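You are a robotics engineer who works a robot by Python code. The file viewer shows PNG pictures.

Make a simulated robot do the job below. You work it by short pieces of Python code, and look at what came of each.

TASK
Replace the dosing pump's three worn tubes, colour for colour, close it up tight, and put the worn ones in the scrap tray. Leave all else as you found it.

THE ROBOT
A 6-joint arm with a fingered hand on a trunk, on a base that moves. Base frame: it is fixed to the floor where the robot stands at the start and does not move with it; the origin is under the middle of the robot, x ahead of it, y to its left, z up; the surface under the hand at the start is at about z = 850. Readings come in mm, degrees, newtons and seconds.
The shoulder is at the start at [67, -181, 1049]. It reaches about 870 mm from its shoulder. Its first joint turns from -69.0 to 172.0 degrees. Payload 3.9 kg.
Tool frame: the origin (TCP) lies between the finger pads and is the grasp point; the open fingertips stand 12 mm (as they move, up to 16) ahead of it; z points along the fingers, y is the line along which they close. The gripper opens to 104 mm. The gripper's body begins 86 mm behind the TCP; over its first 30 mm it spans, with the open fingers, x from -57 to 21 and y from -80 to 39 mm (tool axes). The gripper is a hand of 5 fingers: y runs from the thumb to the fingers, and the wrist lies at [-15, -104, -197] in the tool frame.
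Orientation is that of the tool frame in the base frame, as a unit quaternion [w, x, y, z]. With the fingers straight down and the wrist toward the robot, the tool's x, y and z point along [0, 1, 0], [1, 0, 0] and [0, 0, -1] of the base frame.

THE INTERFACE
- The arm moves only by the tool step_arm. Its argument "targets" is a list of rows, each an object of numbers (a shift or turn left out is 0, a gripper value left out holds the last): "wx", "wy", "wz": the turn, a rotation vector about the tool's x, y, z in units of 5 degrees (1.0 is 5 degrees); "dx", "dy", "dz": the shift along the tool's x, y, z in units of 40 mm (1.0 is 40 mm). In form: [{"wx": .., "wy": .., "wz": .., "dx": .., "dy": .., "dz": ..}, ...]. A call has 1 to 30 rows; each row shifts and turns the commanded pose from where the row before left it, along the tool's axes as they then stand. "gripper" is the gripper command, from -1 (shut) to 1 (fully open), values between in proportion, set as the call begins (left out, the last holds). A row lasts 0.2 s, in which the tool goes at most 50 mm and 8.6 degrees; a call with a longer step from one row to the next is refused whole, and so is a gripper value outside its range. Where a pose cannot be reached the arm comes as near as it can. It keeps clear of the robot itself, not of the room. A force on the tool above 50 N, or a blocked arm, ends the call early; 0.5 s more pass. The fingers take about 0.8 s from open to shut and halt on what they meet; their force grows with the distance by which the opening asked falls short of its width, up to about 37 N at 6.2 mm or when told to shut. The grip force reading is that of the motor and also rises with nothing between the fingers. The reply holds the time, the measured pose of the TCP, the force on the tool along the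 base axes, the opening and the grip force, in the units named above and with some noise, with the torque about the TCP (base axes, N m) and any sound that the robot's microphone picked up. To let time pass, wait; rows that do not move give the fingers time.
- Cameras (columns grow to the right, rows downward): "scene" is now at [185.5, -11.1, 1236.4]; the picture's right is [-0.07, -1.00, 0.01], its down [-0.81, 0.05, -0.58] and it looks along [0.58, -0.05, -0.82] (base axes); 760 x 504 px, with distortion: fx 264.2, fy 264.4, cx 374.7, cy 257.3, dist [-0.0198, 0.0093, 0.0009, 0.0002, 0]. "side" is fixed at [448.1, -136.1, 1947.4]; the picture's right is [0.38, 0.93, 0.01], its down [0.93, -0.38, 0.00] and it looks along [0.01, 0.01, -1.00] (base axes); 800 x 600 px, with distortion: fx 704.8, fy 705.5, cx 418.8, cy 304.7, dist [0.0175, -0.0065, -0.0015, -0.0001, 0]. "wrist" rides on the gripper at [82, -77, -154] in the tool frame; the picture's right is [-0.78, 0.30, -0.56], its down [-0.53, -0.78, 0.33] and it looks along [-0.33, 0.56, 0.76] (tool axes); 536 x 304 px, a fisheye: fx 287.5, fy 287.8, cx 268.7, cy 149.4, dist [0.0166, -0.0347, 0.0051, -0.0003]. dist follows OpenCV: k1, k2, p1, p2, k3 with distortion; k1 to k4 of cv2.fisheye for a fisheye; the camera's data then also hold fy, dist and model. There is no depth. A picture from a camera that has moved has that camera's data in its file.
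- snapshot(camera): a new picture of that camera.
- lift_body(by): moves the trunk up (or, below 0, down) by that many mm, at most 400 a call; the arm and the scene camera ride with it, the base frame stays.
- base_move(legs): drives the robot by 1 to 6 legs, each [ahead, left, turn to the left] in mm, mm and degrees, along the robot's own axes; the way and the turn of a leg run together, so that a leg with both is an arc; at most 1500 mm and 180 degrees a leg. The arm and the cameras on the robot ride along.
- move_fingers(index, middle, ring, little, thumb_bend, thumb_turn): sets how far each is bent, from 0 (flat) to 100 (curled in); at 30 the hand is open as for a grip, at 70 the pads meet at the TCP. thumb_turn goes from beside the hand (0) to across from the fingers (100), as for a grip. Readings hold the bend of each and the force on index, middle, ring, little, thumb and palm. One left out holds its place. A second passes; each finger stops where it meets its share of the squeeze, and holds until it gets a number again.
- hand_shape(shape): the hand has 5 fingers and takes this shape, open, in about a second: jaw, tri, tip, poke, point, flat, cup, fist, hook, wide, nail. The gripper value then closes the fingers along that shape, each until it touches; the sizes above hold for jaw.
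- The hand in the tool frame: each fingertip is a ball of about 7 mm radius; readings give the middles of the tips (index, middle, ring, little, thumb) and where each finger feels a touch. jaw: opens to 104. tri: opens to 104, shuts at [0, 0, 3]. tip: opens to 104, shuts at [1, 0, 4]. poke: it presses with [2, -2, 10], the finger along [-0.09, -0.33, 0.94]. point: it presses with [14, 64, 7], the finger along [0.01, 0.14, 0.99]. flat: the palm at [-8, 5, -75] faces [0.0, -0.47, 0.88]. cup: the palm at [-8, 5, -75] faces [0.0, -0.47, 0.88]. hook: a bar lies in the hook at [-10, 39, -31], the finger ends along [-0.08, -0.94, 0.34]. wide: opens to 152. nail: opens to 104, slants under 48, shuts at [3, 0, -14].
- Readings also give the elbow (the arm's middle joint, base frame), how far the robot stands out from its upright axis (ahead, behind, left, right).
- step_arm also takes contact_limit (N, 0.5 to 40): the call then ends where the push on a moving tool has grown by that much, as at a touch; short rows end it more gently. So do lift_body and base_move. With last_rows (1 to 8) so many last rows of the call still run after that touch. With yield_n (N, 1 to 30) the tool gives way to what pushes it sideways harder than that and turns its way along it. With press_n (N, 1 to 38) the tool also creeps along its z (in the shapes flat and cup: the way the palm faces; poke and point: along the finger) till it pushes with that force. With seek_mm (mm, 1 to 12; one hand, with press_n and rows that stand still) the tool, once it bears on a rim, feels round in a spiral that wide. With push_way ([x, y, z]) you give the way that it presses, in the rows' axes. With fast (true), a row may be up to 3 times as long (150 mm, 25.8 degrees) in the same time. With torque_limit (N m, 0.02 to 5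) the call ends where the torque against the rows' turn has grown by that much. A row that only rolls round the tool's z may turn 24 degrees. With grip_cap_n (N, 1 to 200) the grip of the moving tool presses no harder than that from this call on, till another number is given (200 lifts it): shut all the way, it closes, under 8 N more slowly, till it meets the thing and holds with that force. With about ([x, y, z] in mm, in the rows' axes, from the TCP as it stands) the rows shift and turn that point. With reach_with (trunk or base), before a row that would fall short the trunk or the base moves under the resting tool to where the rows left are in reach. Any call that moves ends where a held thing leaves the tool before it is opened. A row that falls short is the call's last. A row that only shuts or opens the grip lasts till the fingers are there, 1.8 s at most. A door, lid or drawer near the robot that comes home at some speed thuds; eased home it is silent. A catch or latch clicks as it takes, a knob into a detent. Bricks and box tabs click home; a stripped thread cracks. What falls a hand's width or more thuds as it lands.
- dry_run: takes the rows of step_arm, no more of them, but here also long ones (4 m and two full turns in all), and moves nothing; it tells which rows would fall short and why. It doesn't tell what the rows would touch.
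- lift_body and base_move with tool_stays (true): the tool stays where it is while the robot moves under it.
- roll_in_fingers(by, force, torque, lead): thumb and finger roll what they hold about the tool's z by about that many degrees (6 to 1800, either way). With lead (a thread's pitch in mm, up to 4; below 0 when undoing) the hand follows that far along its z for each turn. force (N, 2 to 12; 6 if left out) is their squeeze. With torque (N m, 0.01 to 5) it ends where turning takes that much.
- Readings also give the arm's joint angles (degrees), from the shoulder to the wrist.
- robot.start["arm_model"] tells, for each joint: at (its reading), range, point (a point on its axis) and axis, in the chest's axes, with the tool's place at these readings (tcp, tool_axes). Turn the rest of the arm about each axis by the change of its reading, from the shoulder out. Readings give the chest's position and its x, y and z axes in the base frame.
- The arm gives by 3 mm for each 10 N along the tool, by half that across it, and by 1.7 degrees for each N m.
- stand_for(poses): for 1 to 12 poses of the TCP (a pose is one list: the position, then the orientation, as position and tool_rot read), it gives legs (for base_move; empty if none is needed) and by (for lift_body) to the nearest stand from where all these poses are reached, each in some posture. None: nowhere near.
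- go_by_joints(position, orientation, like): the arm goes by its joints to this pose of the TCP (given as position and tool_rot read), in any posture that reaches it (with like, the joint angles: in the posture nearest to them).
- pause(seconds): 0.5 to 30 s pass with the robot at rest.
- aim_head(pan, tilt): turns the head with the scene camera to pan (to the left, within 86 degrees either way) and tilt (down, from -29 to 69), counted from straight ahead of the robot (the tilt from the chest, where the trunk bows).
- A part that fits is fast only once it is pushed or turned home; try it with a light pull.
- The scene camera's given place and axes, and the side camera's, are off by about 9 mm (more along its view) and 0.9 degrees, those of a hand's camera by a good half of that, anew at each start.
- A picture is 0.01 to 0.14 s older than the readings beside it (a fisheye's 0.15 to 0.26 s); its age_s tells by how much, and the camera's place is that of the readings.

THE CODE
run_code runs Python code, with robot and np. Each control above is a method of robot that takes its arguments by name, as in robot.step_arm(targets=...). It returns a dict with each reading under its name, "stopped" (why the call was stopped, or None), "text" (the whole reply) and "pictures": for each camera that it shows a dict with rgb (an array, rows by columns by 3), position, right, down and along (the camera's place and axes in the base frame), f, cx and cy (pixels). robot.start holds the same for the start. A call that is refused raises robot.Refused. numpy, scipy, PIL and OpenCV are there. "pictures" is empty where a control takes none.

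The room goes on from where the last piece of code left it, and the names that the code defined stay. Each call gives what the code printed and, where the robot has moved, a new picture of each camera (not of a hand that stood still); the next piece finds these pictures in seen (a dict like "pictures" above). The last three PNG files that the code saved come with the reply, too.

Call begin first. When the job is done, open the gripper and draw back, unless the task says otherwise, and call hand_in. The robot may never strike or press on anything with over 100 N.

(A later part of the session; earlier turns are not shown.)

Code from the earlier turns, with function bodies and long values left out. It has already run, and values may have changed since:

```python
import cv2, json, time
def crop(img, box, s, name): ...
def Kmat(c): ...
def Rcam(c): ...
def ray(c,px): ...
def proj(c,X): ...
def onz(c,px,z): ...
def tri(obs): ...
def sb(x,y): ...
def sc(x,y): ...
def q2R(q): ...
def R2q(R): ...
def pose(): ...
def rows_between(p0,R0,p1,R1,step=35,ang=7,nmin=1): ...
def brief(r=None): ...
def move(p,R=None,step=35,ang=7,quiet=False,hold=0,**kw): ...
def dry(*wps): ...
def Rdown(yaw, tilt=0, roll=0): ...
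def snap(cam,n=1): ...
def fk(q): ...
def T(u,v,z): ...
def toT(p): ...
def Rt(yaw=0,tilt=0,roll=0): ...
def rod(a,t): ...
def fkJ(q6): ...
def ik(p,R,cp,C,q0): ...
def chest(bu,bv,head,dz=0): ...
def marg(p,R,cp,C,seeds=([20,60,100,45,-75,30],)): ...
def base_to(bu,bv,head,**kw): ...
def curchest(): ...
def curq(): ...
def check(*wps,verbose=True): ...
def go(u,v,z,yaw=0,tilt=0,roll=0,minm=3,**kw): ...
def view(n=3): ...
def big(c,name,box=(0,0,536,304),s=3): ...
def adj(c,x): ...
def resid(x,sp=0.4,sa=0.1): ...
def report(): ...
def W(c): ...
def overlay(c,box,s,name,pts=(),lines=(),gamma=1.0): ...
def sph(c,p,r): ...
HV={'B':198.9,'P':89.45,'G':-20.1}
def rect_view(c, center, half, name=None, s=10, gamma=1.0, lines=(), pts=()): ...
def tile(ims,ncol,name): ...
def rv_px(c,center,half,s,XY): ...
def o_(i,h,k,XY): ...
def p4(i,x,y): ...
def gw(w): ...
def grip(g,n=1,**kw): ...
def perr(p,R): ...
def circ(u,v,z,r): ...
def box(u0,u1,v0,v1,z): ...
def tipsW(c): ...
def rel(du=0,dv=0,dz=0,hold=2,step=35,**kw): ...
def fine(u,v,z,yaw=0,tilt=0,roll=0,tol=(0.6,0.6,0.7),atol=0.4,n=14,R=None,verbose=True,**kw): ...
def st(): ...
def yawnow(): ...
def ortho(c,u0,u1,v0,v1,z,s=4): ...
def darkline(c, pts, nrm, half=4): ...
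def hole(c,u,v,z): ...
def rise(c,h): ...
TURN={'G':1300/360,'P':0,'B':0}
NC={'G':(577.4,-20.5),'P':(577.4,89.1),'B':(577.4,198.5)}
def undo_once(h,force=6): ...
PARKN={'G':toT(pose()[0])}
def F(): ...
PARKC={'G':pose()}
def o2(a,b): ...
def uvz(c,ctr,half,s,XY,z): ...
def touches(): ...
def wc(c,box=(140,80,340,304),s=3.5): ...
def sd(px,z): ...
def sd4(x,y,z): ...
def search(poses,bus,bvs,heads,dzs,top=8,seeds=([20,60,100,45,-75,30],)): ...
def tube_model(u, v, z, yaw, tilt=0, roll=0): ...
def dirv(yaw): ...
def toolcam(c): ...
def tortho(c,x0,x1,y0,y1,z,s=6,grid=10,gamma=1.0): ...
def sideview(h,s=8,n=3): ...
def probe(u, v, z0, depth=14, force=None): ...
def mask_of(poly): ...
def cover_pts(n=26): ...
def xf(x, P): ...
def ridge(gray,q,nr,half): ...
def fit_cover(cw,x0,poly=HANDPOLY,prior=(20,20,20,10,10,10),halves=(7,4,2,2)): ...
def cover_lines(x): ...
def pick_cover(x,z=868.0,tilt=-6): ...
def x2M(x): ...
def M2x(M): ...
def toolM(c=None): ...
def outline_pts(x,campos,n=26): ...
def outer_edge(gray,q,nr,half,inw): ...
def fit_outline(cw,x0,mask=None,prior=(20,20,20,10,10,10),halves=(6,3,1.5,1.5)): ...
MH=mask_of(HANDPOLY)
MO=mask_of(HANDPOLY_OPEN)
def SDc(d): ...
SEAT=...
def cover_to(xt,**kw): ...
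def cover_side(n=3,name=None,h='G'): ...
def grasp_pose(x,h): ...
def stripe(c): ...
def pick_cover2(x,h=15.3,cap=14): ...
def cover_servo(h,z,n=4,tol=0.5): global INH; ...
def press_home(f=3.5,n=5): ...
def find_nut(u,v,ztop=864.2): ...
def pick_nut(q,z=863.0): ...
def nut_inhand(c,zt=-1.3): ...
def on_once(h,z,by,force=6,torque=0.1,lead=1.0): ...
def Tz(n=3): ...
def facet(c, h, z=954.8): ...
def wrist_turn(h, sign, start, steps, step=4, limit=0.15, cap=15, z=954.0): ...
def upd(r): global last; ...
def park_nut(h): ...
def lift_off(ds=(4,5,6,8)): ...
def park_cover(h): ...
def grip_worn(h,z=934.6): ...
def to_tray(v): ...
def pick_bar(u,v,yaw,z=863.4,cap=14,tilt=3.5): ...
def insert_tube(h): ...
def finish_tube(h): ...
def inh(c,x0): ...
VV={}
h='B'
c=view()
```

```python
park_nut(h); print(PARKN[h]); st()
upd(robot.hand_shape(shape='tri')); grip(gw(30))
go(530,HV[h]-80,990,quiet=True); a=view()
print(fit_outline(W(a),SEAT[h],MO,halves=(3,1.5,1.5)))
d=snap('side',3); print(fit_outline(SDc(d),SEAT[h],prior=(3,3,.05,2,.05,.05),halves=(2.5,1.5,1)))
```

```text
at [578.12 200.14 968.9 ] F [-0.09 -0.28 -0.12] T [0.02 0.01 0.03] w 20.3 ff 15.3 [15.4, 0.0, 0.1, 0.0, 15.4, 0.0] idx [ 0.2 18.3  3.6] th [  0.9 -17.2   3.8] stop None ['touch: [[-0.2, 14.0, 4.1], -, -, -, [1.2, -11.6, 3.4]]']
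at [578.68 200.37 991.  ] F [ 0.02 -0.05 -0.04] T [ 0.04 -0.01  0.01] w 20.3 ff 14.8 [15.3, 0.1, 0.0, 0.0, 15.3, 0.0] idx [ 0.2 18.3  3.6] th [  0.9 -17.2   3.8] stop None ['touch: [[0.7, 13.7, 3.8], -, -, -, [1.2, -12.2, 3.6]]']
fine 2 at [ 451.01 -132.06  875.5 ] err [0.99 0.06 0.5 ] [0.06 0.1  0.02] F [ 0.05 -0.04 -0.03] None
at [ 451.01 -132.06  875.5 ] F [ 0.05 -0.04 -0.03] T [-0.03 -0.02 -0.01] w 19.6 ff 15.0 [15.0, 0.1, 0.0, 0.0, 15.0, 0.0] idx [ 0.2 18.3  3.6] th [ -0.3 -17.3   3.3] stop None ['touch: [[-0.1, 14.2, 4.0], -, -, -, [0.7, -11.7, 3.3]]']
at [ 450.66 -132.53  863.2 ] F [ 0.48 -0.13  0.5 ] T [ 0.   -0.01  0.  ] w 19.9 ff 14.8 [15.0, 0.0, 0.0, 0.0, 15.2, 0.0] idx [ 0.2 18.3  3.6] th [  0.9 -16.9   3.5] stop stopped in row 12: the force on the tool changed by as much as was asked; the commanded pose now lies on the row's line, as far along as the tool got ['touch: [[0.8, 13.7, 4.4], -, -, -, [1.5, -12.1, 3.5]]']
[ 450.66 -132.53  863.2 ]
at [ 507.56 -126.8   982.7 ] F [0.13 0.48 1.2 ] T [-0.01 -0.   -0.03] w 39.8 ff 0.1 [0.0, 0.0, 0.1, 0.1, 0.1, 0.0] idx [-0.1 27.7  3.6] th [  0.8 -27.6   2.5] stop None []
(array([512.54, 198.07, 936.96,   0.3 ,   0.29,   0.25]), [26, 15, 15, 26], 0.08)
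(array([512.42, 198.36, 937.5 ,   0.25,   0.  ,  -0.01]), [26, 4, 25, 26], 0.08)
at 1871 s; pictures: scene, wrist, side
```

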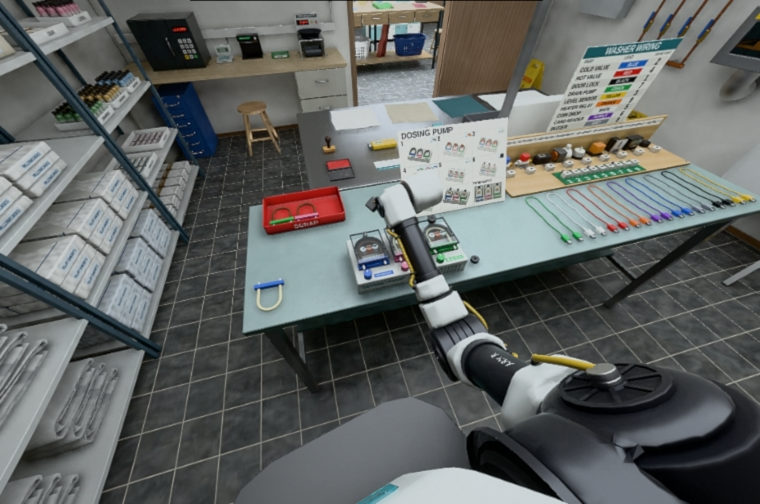

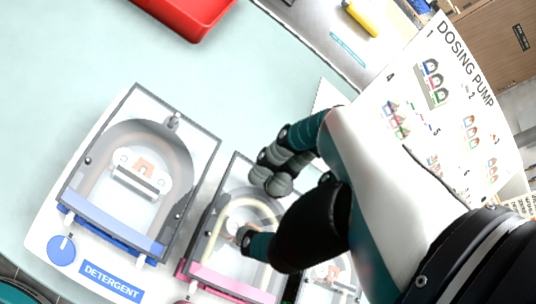

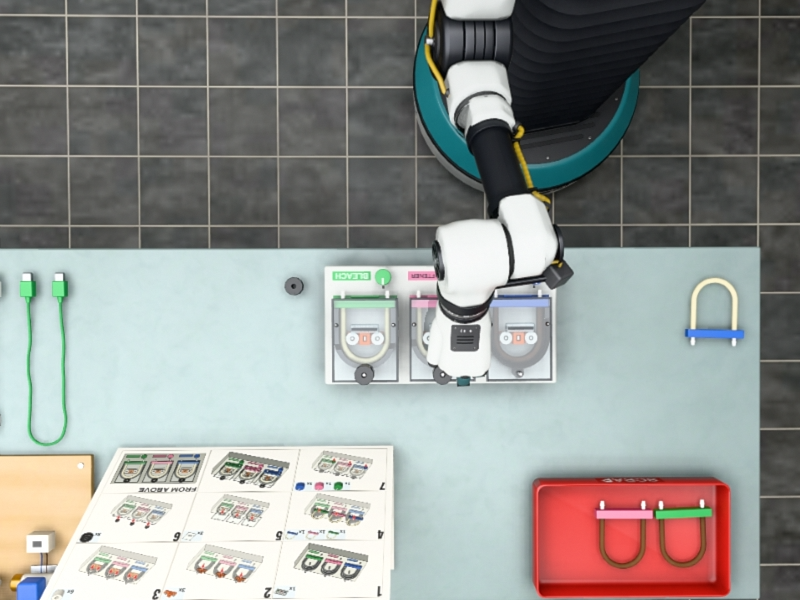

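```python
x=np.array([512.4,198.4,937.5,0.25,0,0])
pick_cover2(x,h=15.3)
c=view(); print('stripe',stripe(c))
ok=lift_off(); c1=view(); print(ok,'stripe',stripe(c1))
upd(robot.pause(seconds=2)); c2=view(); print('stripe',stripe(c2))
tile([tortho(k,-25,25,-25,25,0,s=9) for k in (c,c1,c2)],3,'a.png')
```

```text
fine 2 at [513.15 197.84 952.8 ] err [-0.15  0.57  0.  ] [ 0.25 -0.03 -0.15] F [ 0.29 -0.05  0.13] None
at [513.15 197.84 952.8 ] F [ 0.29 -0.05  0.13] T [0.01 0.   0.02] w 28.8 ff 0.1 [0.0, 0.0, 0.0, 0.1, 0.1, 0.0] idx [ 7.2 21.1  4.1] th [  0.1 -22.8   2.7] stop None []
at [513.64 197.71 953.1 ] F [ 0.71 -0.02  0.64] T [ 0.02 -0.05 -0.03] w 7.6 ff 14.3 [9.6, 5.6, 0.1, 0.0, 12.7, 0.0] idx [9.  9.9 5. ] th [ -0.2 -12.9   3.1] stop None ['touch: [[8.7, 7.3, 6.3], [-8.2, 5.5, 3.9], -, -, [0.4, -7.9, 2.3]]']
['touch: [[8.7, 7.3, 6.3], [-8.2, 5.5, 3.9], -, -, [0.4, -7.9, 2.3]]'] [[9.0, 9.9, 5.0], [-8.9, 11.0, 4.4], [-0.2, -12.9, 3.1]]
stripe -1.25
at [513.45 197.63 956.6 ] F [ 1.13 -0.06 -0.66] T [-0.03 -0.03 -0.02] w 7.5 ff 14.0 [8.3, 6.0, 0.0, 0.0, 12.5, 0.0] idx [ 9.1 11.1  4.5] th [ -0.2 -12.9   3.1] stop None ['touch: [[9.1, 5.6, 4.9], [-8.0, 6.3, 4.1], -, -, [-0.4, -8.0, 2.7]]']
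at [512.66 197.2  961.8 ] F [ 3.49  0.13 -1.86] T [ 0.03 -0.03 -0.05] w 7.6 ff 14.1 [9.4, 6.4, 0.0, 0.0, 12.3, 0.0] idx [ 9.1 11.1  4.5] th [ -0.2 -12.2   3. ] stop None ['touch: [[8.1, 6.7, 4.5], [-7.9, 7.3, 3.3], -, -, [0.5, -6.7, 3.1]]']
at [512.58 197.93 967.7 ] F [ 2.9  -0.03 -2.13] T [0.   0.   0.01] w 8.5 ff 14.0 [9.3, 6.8, 0.0, 0.0, 13.2, 0.1] idx [ 8.2 11.   4.8] th [ -0.2 -12.2   3. ] stop None ['touch: [[7.9, 7.5, 3.9], [-7.5, 7.4, 2.9], -, -, [-0.6, -7.2, 3.2]]']
at [510.97 197.38 976.3 ] F [-0.32 -0.13 -0.73] T [ 0.    0.   -0.01] w 9.3 ff 14.0 [7.9, 5.9, 0.0, 0.0, 14.6, 0.1] idx [ 8.8 10.6  3.8] th [  0.2 -13.8   3.7] stop None ['touch: [[8.4, 5.7, 3.7], [-7.3, 7.1, 3.2], -, -, [-0.3, -8.7, 3.2]]']
True stripe -0.55
stripe -0.55
at 1888 s; pictures: scene, wrist, side, a.png
```

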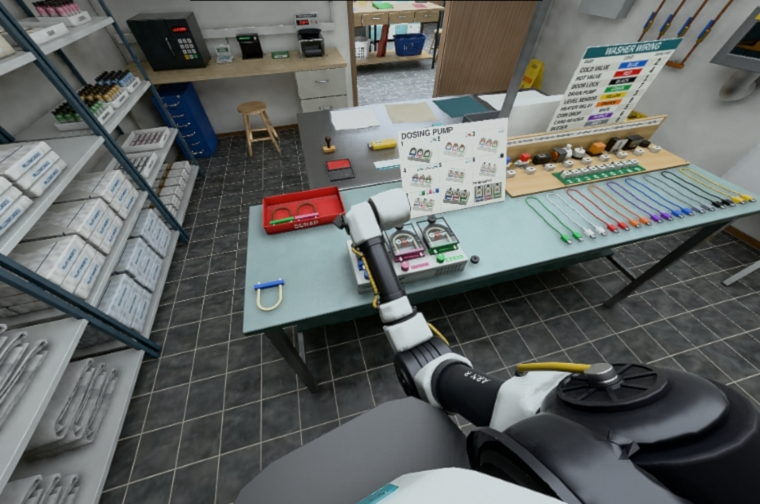

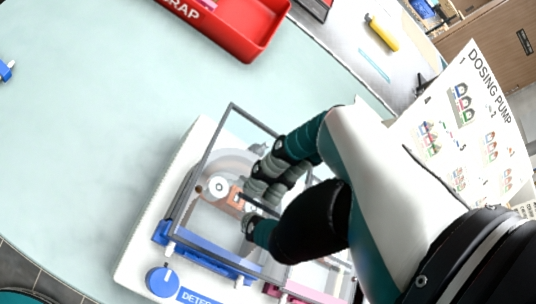

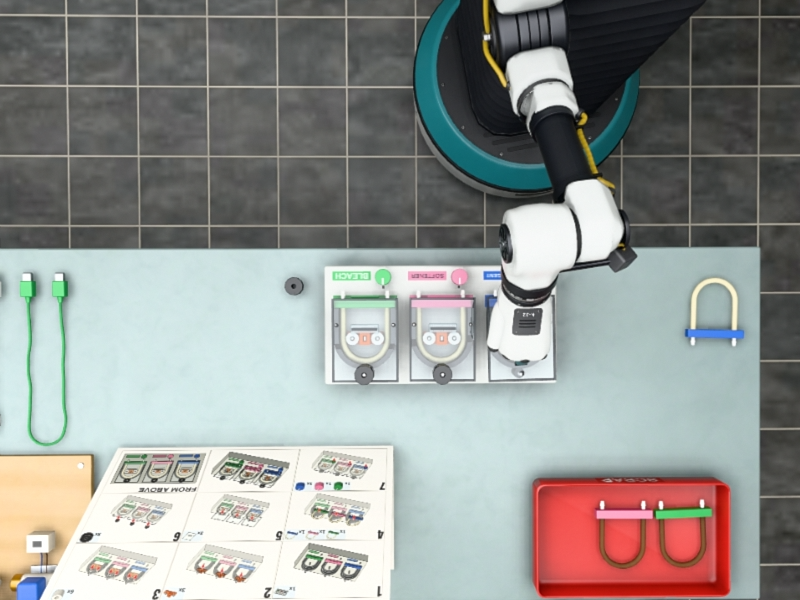

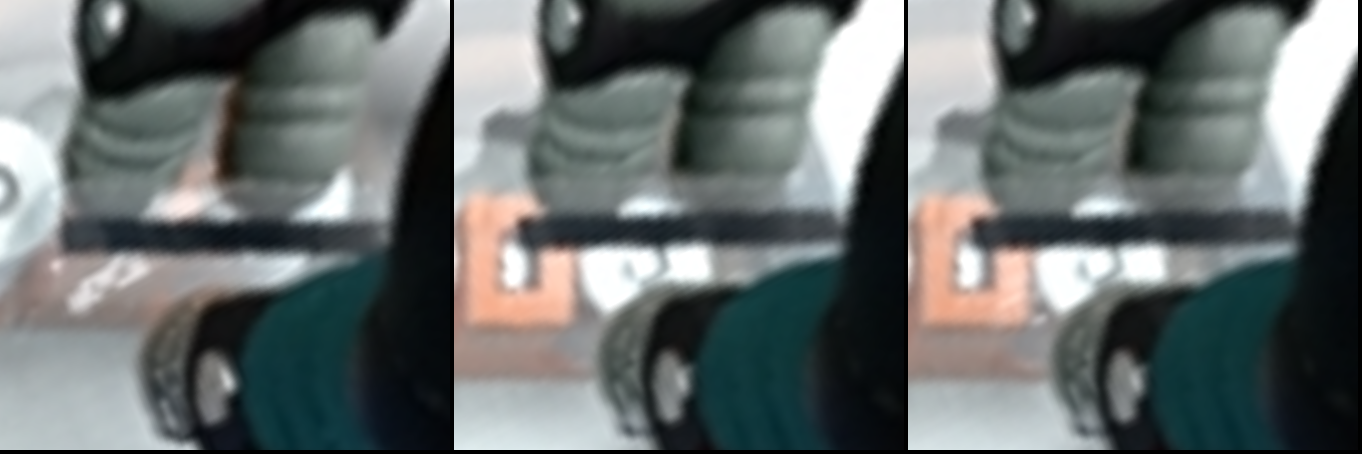

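```python
p=toT(pose()[0]); print(fit_outline(W(c2),[p[0]-0.6,p[1],p[2]-15.5,0,0,0],MH))
park_cover(h); print(PARKC[h])
go(500,100,990,quiet=True); grip(gw(24)); go(490,HV[h]-30,985,quiet=True); a=view()
tile([rect_view(W(a),T(520,HV[h],930),(55,70),s=7,gamma=0.8),sideview(h)],2,'a.png')
```

```text
(array([506.99, 200.84, 963.74,  -0.75,   2.34,  -2.56]), [25, 3, 9, 12], 0.17)
at [532.76 -57.84 986.4 ] F [-0.39 -0.37  0.  ] T [-0.01  0.01  0.05] w 8.2 ff 14.2 [8.3, 5.4, 0.1, 0.0, 13.7, 0.0] idx [ 9.2 10.3  5.1] th [  0.2 -13.8   3.7] stop None ['touch: [[8.8, 4.4, 3.9], [-8.2, 5.8, 3.3], -, -, [1.0, -7.6, 2.6]]']
at [ 549.86 -147.13  882.7 ] F [ 0.78 -0.33 -1.2 ] T [0.03 0.03 0.02] w 7.6 ff 13.8 [8.6, 5.2, 0.0, 0.1, 13.7, 0.0] idx [ 9.2 10.3  5.1] th [  0.5 -12.9   3.3] stop None ['touch: [[9.0, 6.2, 3.9], [-9.5, 6.1, 2.7], -, -, [2.0, -7.7, 3.5]]']
at [ 550.15 -146.26  868.1 ] F [ 0.07 -0.19 -0.4 ] T [ 0.01 -0.04  0.03] w 7.7 ff 13.8 [8.3, 5.6, 0.1, 0.1, 13.4, 0.0] idx [9.8 8.9 3.4] th [ -0.3 -14.4   2.7] stop stopped in row 11: the force on the tool changed by as much as was asked; the commanded pose now lies on the row's line, as far along as the tool got ['touch: [[9.3, 5.4, 4.0], [-9.1, 5.6, 4.2], -, -, [-0.7, -9.1, 3.0]]']
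[ 550.26 -147.08  866.  ]
at 1909 s; pictures: scene, wrist, side, a.png
```

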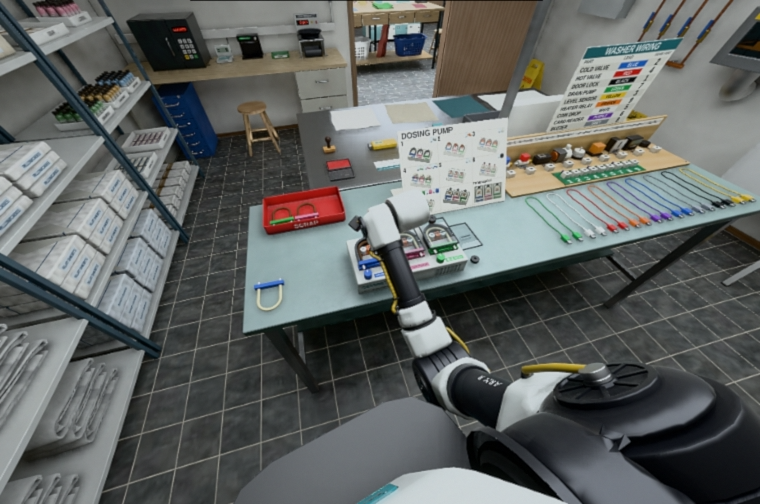

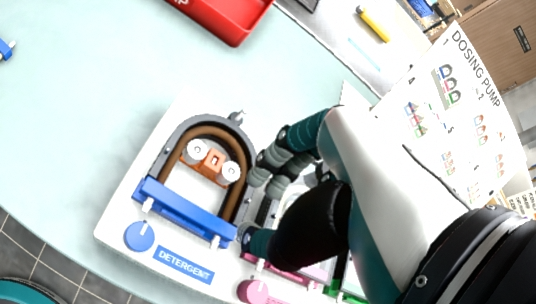

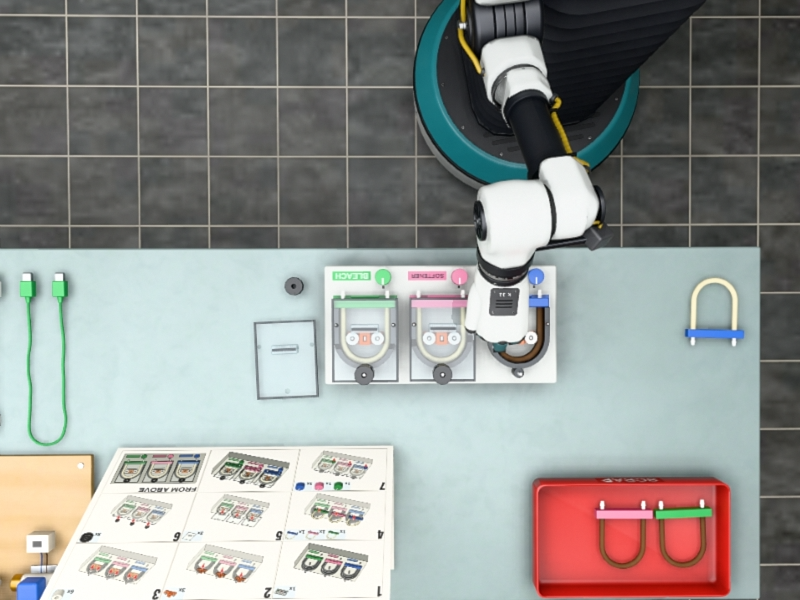

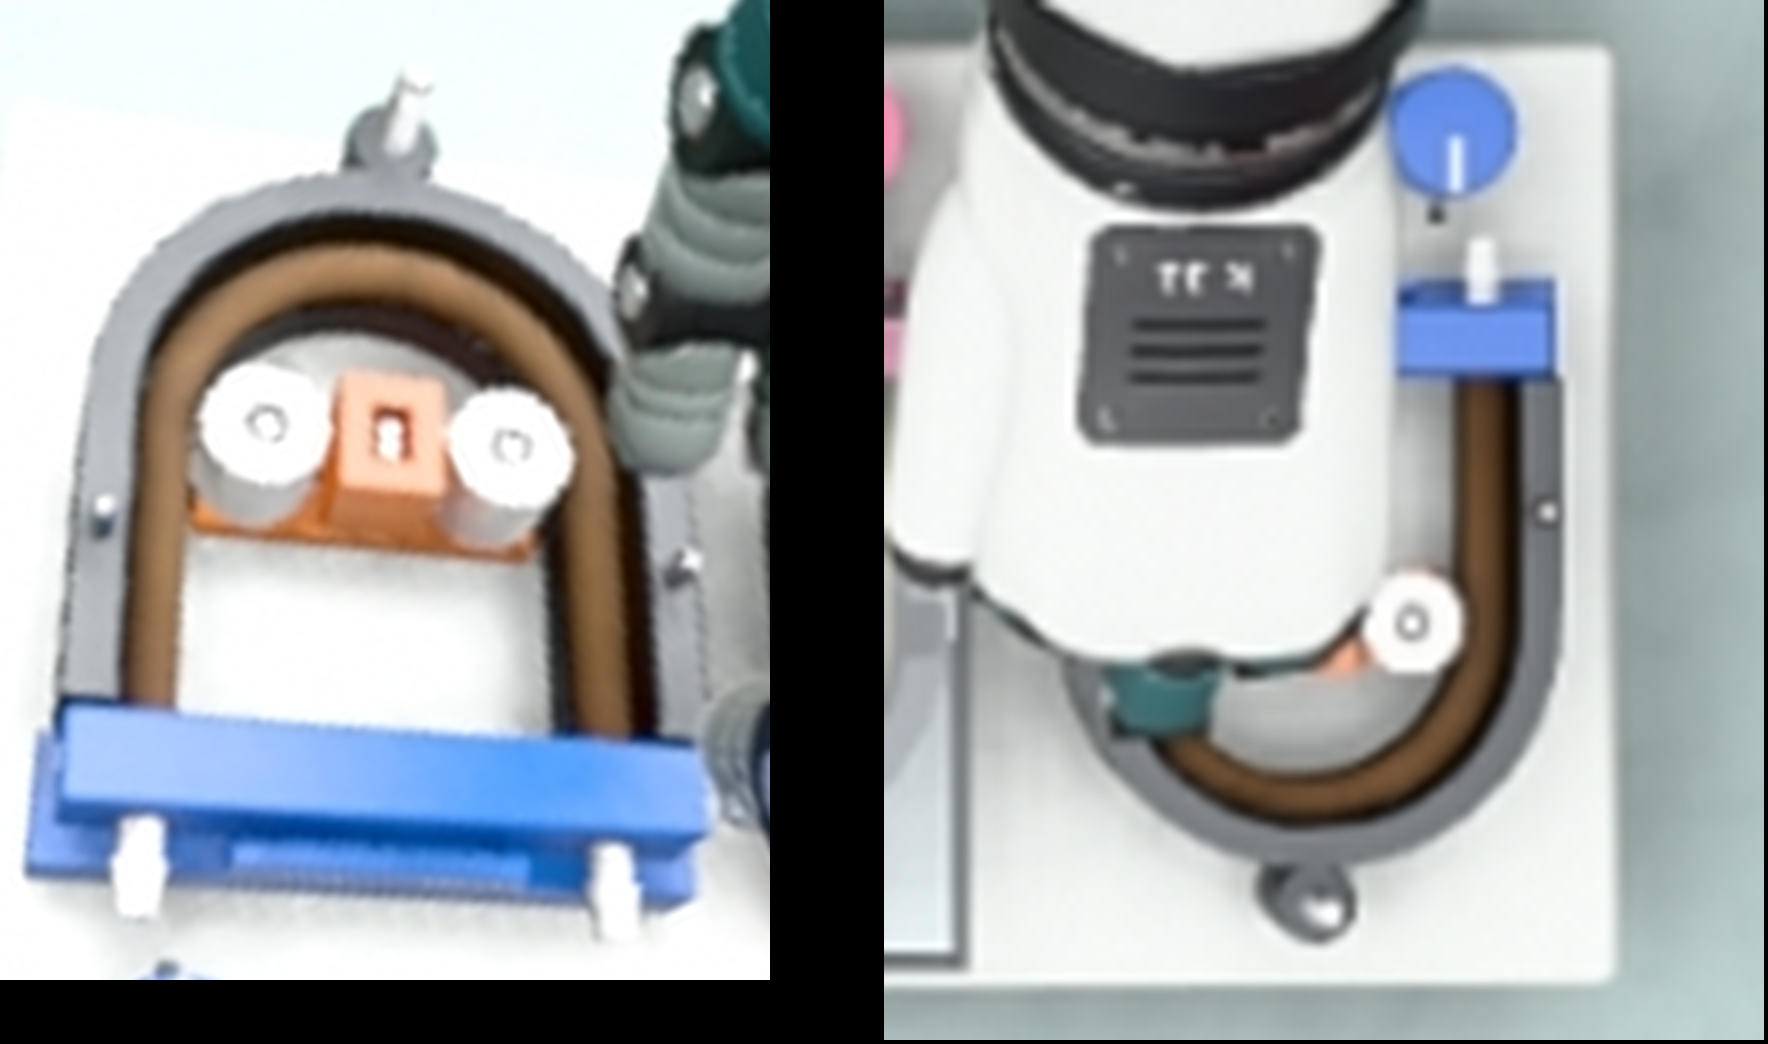

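```python
c=grip_worn(h)
ok=lift_off((3,5,8,8)); print(ok); c1=view()
tile([tortho(k,-30,60,-30,100,0.4,s=6) for k in (c,c1)],2,'a.png')
```

```text
fine 4 at [477.41 198.49 934.9 ] err [-0.11  0.21 -0.3 ] [ 0.06 -0.32  0.02] F [ 0.06  1.   -0.14] None
at [477.41 198.49 934.9 ] F [ 0.06  1.   -0.14] T [0.   0.02 0.02] w 24.0 ff 0.1 [0.1, 0.1, 0.0, 0.0, 0.1, 0.0] idx [ 8.6 19.4  4.2] th [  0.1 -19.4   2.6] stop None []
at [478.95 198.68 935.8 ] F [1.11 0.02 1.12] T [-0.02  0.01  0.02] w 7.7 ff 13.5 [6.4, 7.5, 0.0, 0.0, 13.3, 0.0] idx [8.7 9.2 3.6] th [  0.5 -13.1   3.6] stop None ['touch: [[7.9, 5.4, 4.7], [-7.9, 4.6, 3.8], -, -, [-0.5, -9.6, 3.5]]']
['touch: [[7.9, 5.4, 4.7], [-7.9, 4.6, 3.8], -, -, [-0.5, -9.6, 3.5]]'] [[8.7, 9.2, 3.6], [-8.1, 8.7, 4.2], [0.5, -13.1, 3.6]]
at [478.97 197.29 938.3 ] F [ 0.83  0.44 -0.34] T [-0.02 -0.02  0.01] w 7.6 ff 13.6 [5.7, 7.7, 0.0, 0.0, 12.6, 0.0] idx [8.  9.  3.8] th [  0.5 -13.1   3.6] stop None ['touch: [[8.3, 5.3, 3.5], [-7.6, 5.1, 4.3], -, -, [0.2, -8.0, 2.4]]']
at [476.46 198.97 941.7 ] F [-0.09  0.19 -0.09] T [ 0.04 -0.02 -0.01] w 7.6 ff 14.5 [5.7, 7.6, 0.0, 0.1, 13.4, 0.1] idx [8.7 9.4 3. ] th [  0.5 -13.1   3.6] stop None ['touch: [[10.3, 3.8, 3.8], [-8.1, 3.6, 4.3], -, -, [-0.2, -8.8, 2.2]]']
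at [477.74 197.66 951.9 ] F [-0.29  0.28 -0.51] T [-0.02  0.01  0.01] w 7.6 ff 14.1 [5.8, 7.7, 0.0, 0.0, 13.4, 0.1] idx [8.7 9.4 3. ] th [  0.5 -13.1   3.6] stop None ['touch: [[8.0, 4.0, 3.9], [-7.8, 4.5, 3.5], -, -, [-0.2, -8.0, 2.1]]']
at [479.17 197.59 957.6 ] F [-0.38 -0.29 -0.1 ] T [-0.01  0.01  0.03] w 7.6 ff 13.8 [5.9, 7.5, 0.0, 0.0, 13.4, 0.1] idx [8.7 9.4 3. ] th [  0.5 -13.1   3.6] stop None ['touch: [[9.3, 4.3, 3.8], [-8.3, 4.2, 4.2], -, -, [-0.2, -8.0, 3.1]]']
True
at 1928 s; pictures: scene, wrist, side, a.png
```

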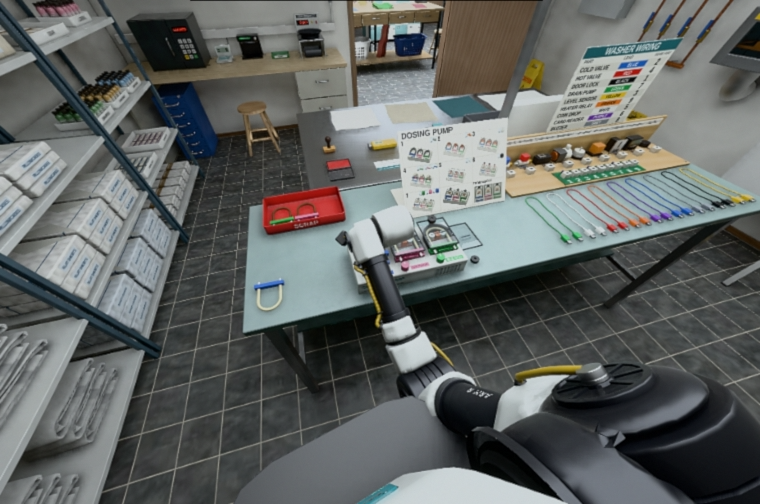

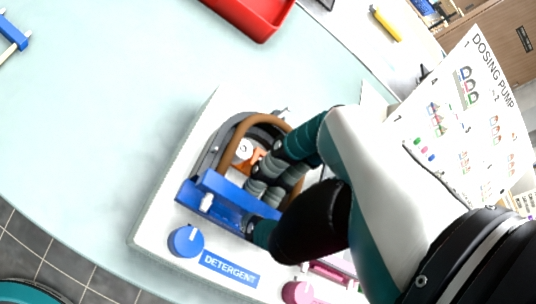

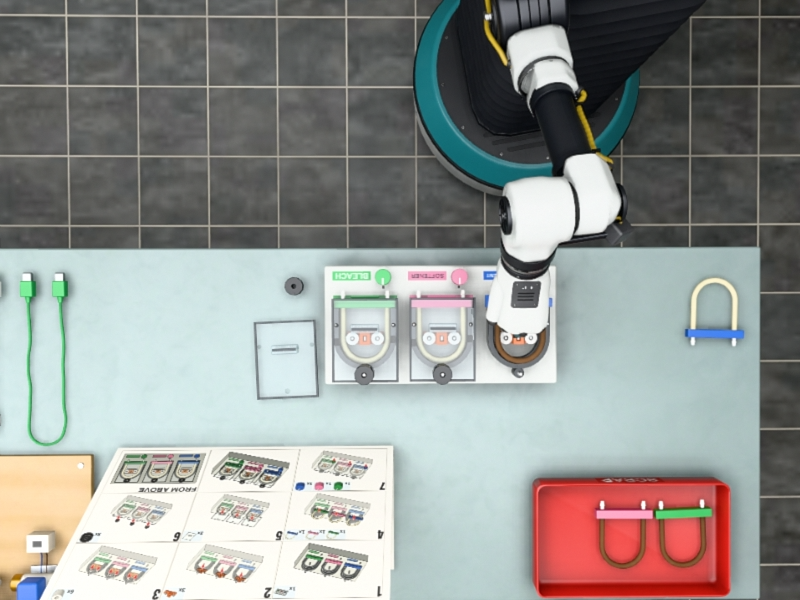

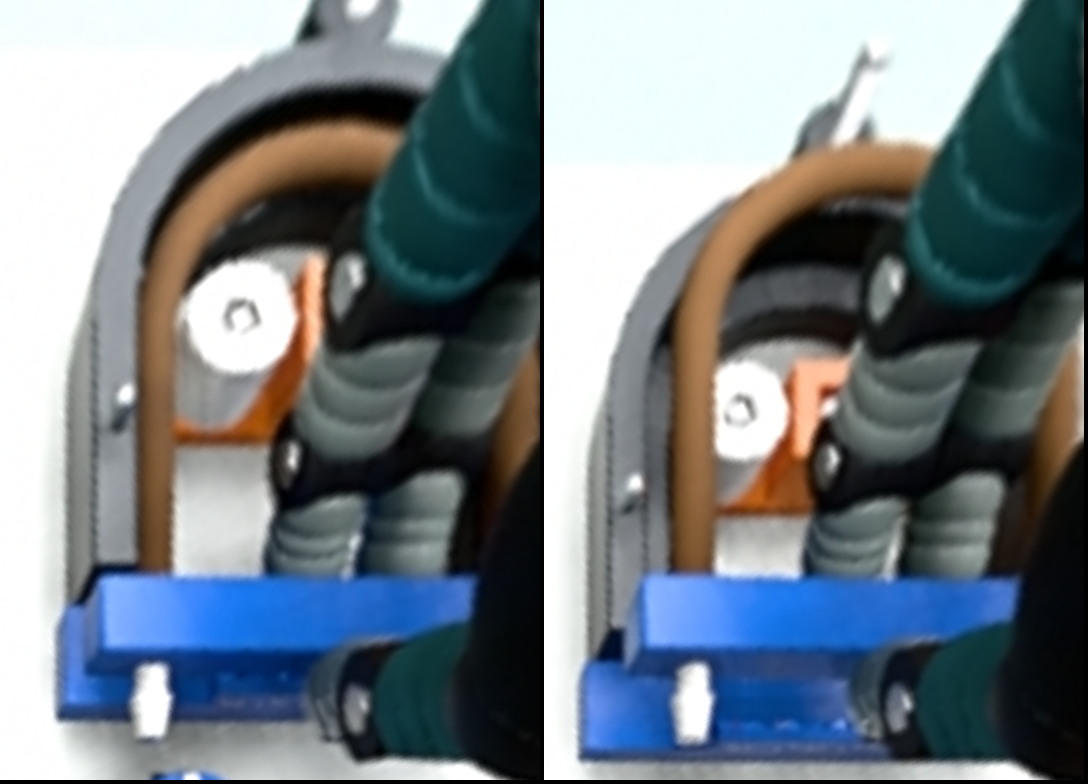

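```python
rel(0,0,38,step=10); st()
d=snap('side',3)
def gridim(im,u1,v1,s,step=20):
    im=im.copy()
    for u in range(int(u1//step*step),int(u1-im.shape[0]/s),-step):
        y=int((u1-u)*s); cv2.line(im,(0,y),(12,y),(255,255,0),1); cv2.putText(im,str(u),(14,y+4),0,0.4,(255,255,0),1)
    for v in range(int(v1//step*step),int(v1-im.shape[1]/s),-step):
        x=int((v1-v)*s); cv2.line(im,(x,0),(x,12),(255,255,0),1); cv2.putText(im,str(v),(x-12,24),0,0.4,(255,255,0),1)
    return im
tile([gridim(ortho(SDc(d),730,940,210,540,z,3),940,540,3) for z in (865,891)],1,'a.png')
```

```text
at [477.89 198.9  996.3 ] F [ 0.43  0.24 -0.06] T [ 0.02 -0.01  0.01] w 7.3 ff 14.3 [5.9, 7.4, 0.1, 0.0, 13.4, 0.0] idx [8.5 8.9 4.1] th [  0.5 -13.1   3.6] stop None ['touch: [[8.1, 4.5, 2.3], [-7.8, 4.1, 4.0], -, -, [-0.9, -7.6, 3.4]]']
at 1929 s; pictures: scene, wrist, side, a.png
```

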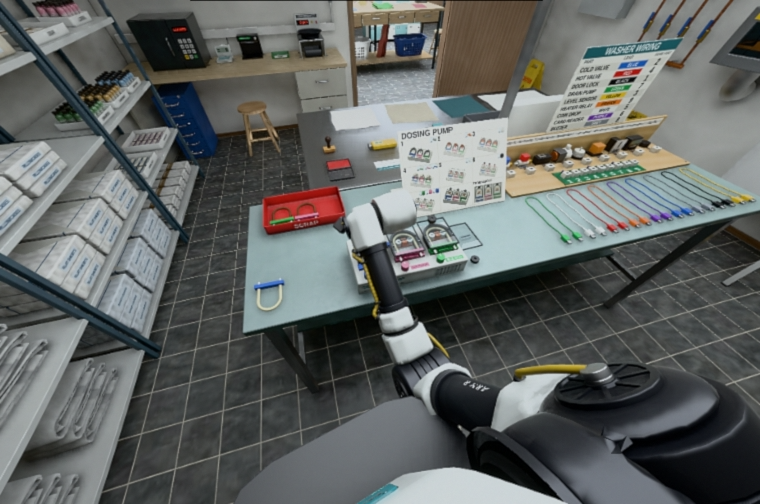

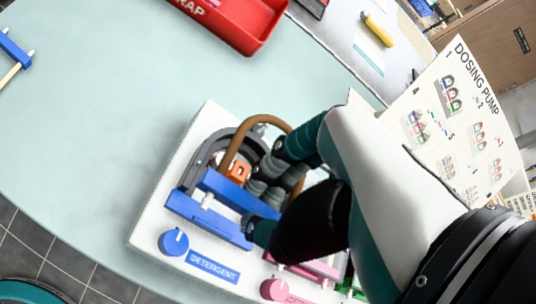

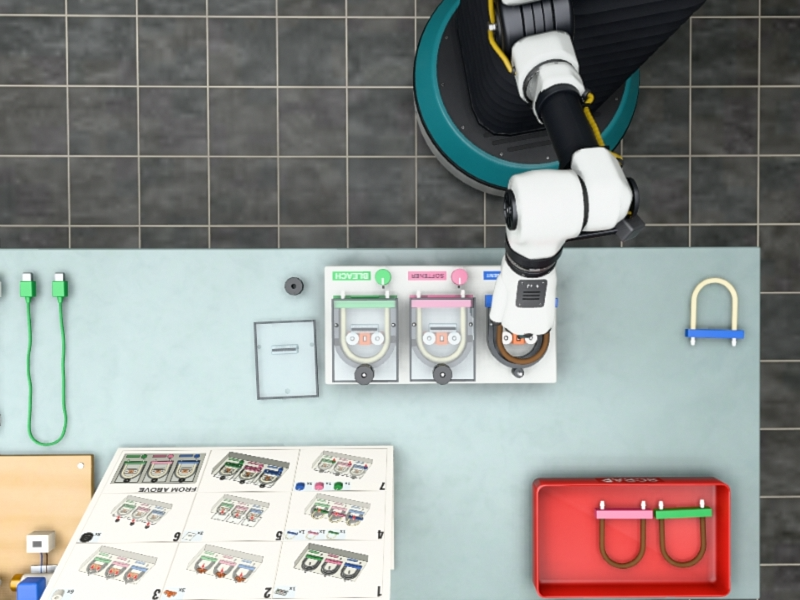

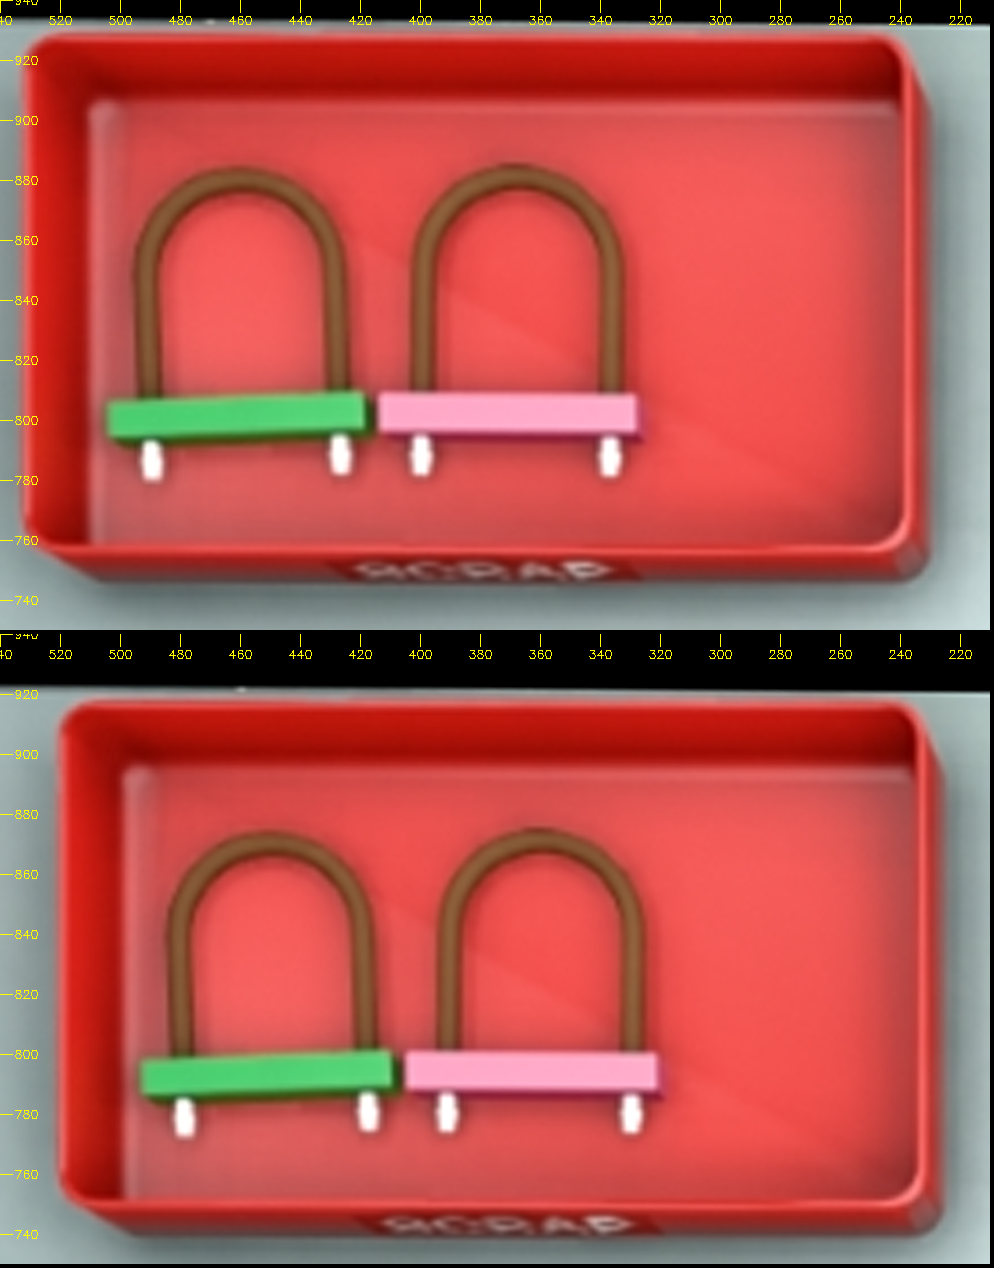

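```python
go(490,120,996,0,quiet=True,step=15); go(490,10,1000,0,quiet=True,step=20); st()
base_to(70,520,30); st()
for z in (950,905,866): print(z,check((T(821,285,z),Rt(0,0,0)),verbose=False))
go(821,285,950,0,quiet=True,step=22); fine(821,285,910,0,tol=(1,1,2),n=4,step=20); st()
c=view(); d=snap('side',2)
tile([gridim(ortho(W(c),730,940,210,540,865,3),940,540,3),gridim(ortho(SDc(d),730,940,210,540,905,3),940,540,3)],1,'a.png')
```

```text
at [489.43   9.11 999.1 ] F [-0.13  1.13 -0.3 ] T [ 0.01  0.04 -0.04] w 7.9 ff 14.3 [5.2, 8.3, 0.0, 0.0, 13.4, 0.0] idx [9.  8.5 3. ] th [  0.5 -13.1   3.6] stop None ['touch: [[9.2, 4.7, 2.2], [-7.7, 3.5, 4.2], -, -, [-0.2, -8.7, 2.8]]']
base [ 59.52 518.99] 30.0 None
at [ 709.    404.23 1000.  ] F [-0.02  0.85 -0.3 ] T [-0.    0.01  0.01] w 7.5 ff 14.0 [4.6, 8.3, 0.0, 0.0, 12.8, 0.0] idx [9.7 9.5 4.2] th [  0.5 -13.1   3.6] stop None ['touch: [[9.1, 4.9, 3.5], [-8.1, 4.1, 3.1], -, -, [-0.7, -8.1, 3.5]]']
950 38.928001698376896
905 39.3977650070782
866 39.617026105637365
fine 1 at [820.55 285.36 909.7 ] err [ 0.45 -0.36  0.3 ] [ 0.41 -0.    0.27] F [ 0.18 -0.25 -0.5 ] None
at [820.55 285.36 909.7 ] F [ 0.18 -0.25 -0.5 ] T [-0.01 -0.03 -0.01] w 7.5 ff 14.1 [4.6, 8.2, 0.1, 0.0, 12.8, 0.0] idx [9.7 9.5 4.2] th [  0.5 -13.1   3.6] stop None ['touch: [[9.5, 4.8, 3.4], [-8.8, 3.8, 3.6], -, -, [-0.1, -7.8, 3.7]]']
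at 1940 s; pictures: scene, wrist, side, a.png
```

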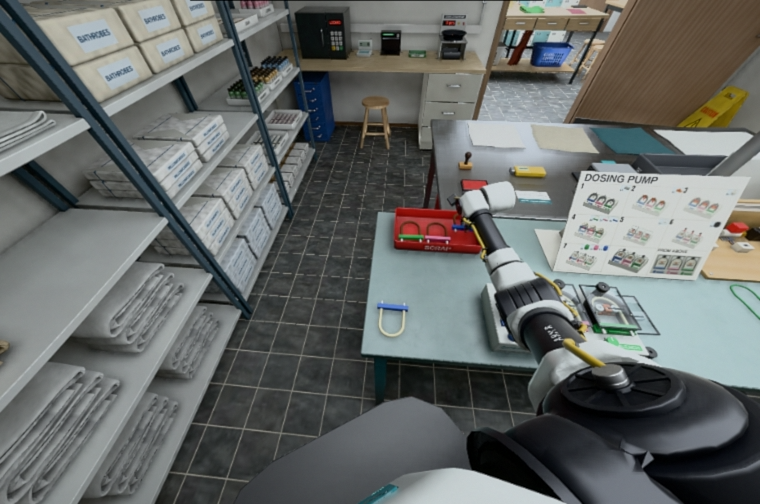

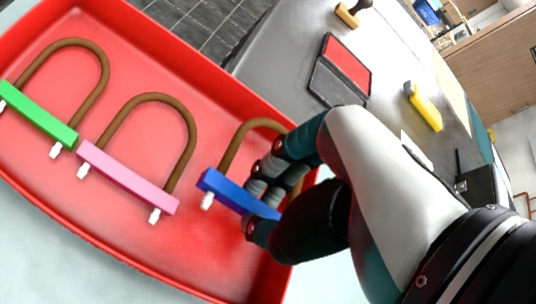

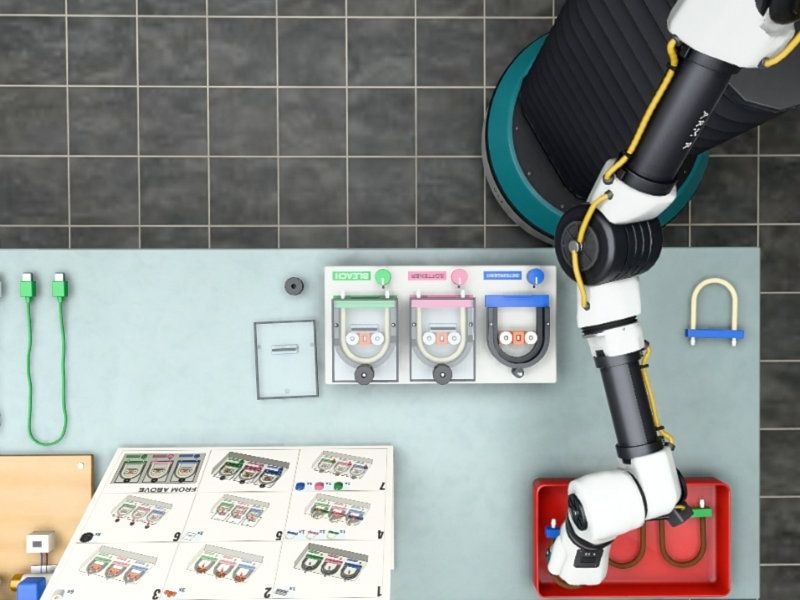

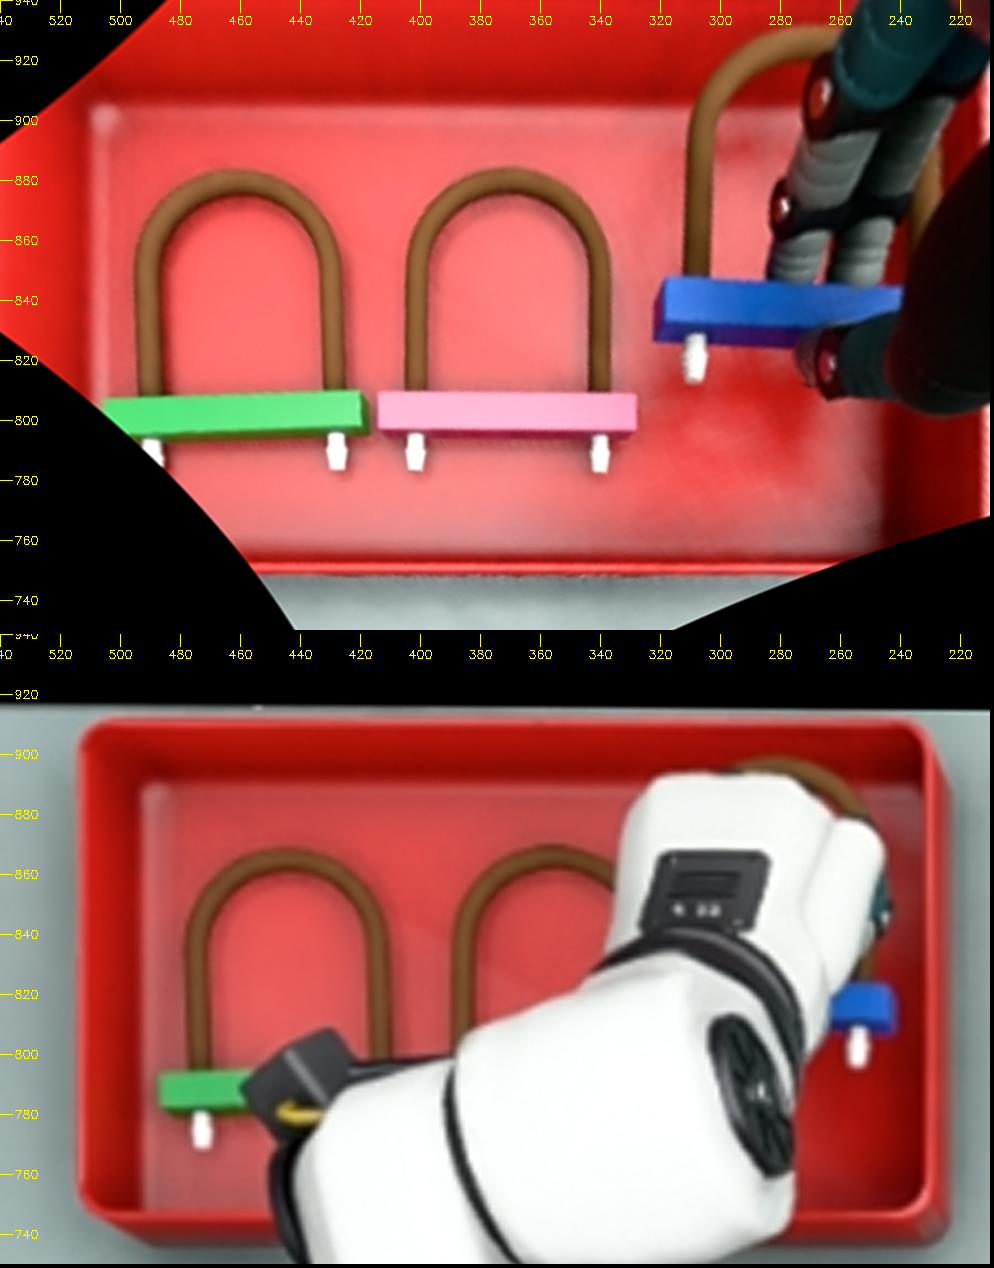

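```python
fine(820,286.3,897,0,tol=(1,0.6,2),n=6,contact_limit=3)
r=rel(0,0,-18,step=3,contact_limit=3); st()
if not r['stopped']: r=rel(0,0,-22,step=2,contact_limit=2.5)
st()
assert toT(pose()[0])[2]<872
grip(gw(26),2); rel(0,0,40,step=8,contact_limit=4); go(760,300,1000,0,quiet=True); st()
go(690,420,1020,0,quiet=True); c=view(); 
tile([gridim(ortho(W(c),730,940,210,540,865,3),940,540,3)],1,'a.png')
```

```text
fine 1 at [819.77 286.77 897.8 ] err [ 0.23 -0.47 -0.8 ] [-0.13 -0.19 -0.14] F [ 0.12 -0.21 -0.53] None
at [820.16 286.61 881.  ] F [-0.23  0.35 -0.31] T [ 0.01 -0.02  0.  ] w 6.3 ff 14.5 [5.2, 8.3, 0.1, 0.0, 13.4, 0.0] idx [9.7 9.5 4.2] th [ -0.5 -12.    3.2] stop None ['touch: [[9.5, 5.6, 3.5], [-8.0, 4.3, 4.2], -, -, [-0.4, -8.1, 3.2]]']
at [819.73 286.86 868.6 ] F [-0.5  -0.09  1.  ] T [ 0.02 -0.05  0.01] w 6.3 ff 13.8 [5.4, 8.4, 0.0, 0.0, 13.9, 0.0] idx [9.7 9.5 4.2] th [  0.9 -12.4   2.4] stop stopped in row 9: the force on the tool changed by as much as was asked; the commanded pose now lies on the row's line, as far along as the tool got ['touch: [[8.5, 4.7, 4.1], [-8.2, 4.3, 4.1], -, -, [0.1, -8.3, 3.2]]']
at [ 757.83  299.39 1001.1 ] F [0.17 0.39 0.2 ] T [-0.01 -0.04 -0.02] w 26.5 ff 0.1 [0.0, 0.1, 0.0, 0.0, 0.0, 0.0] idx [ 9.7 19.7  4.7] th [ -0.4 -22.1   3. ] stop None []
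at 1952 s; pictures: scene, wrist, side, a.png
```

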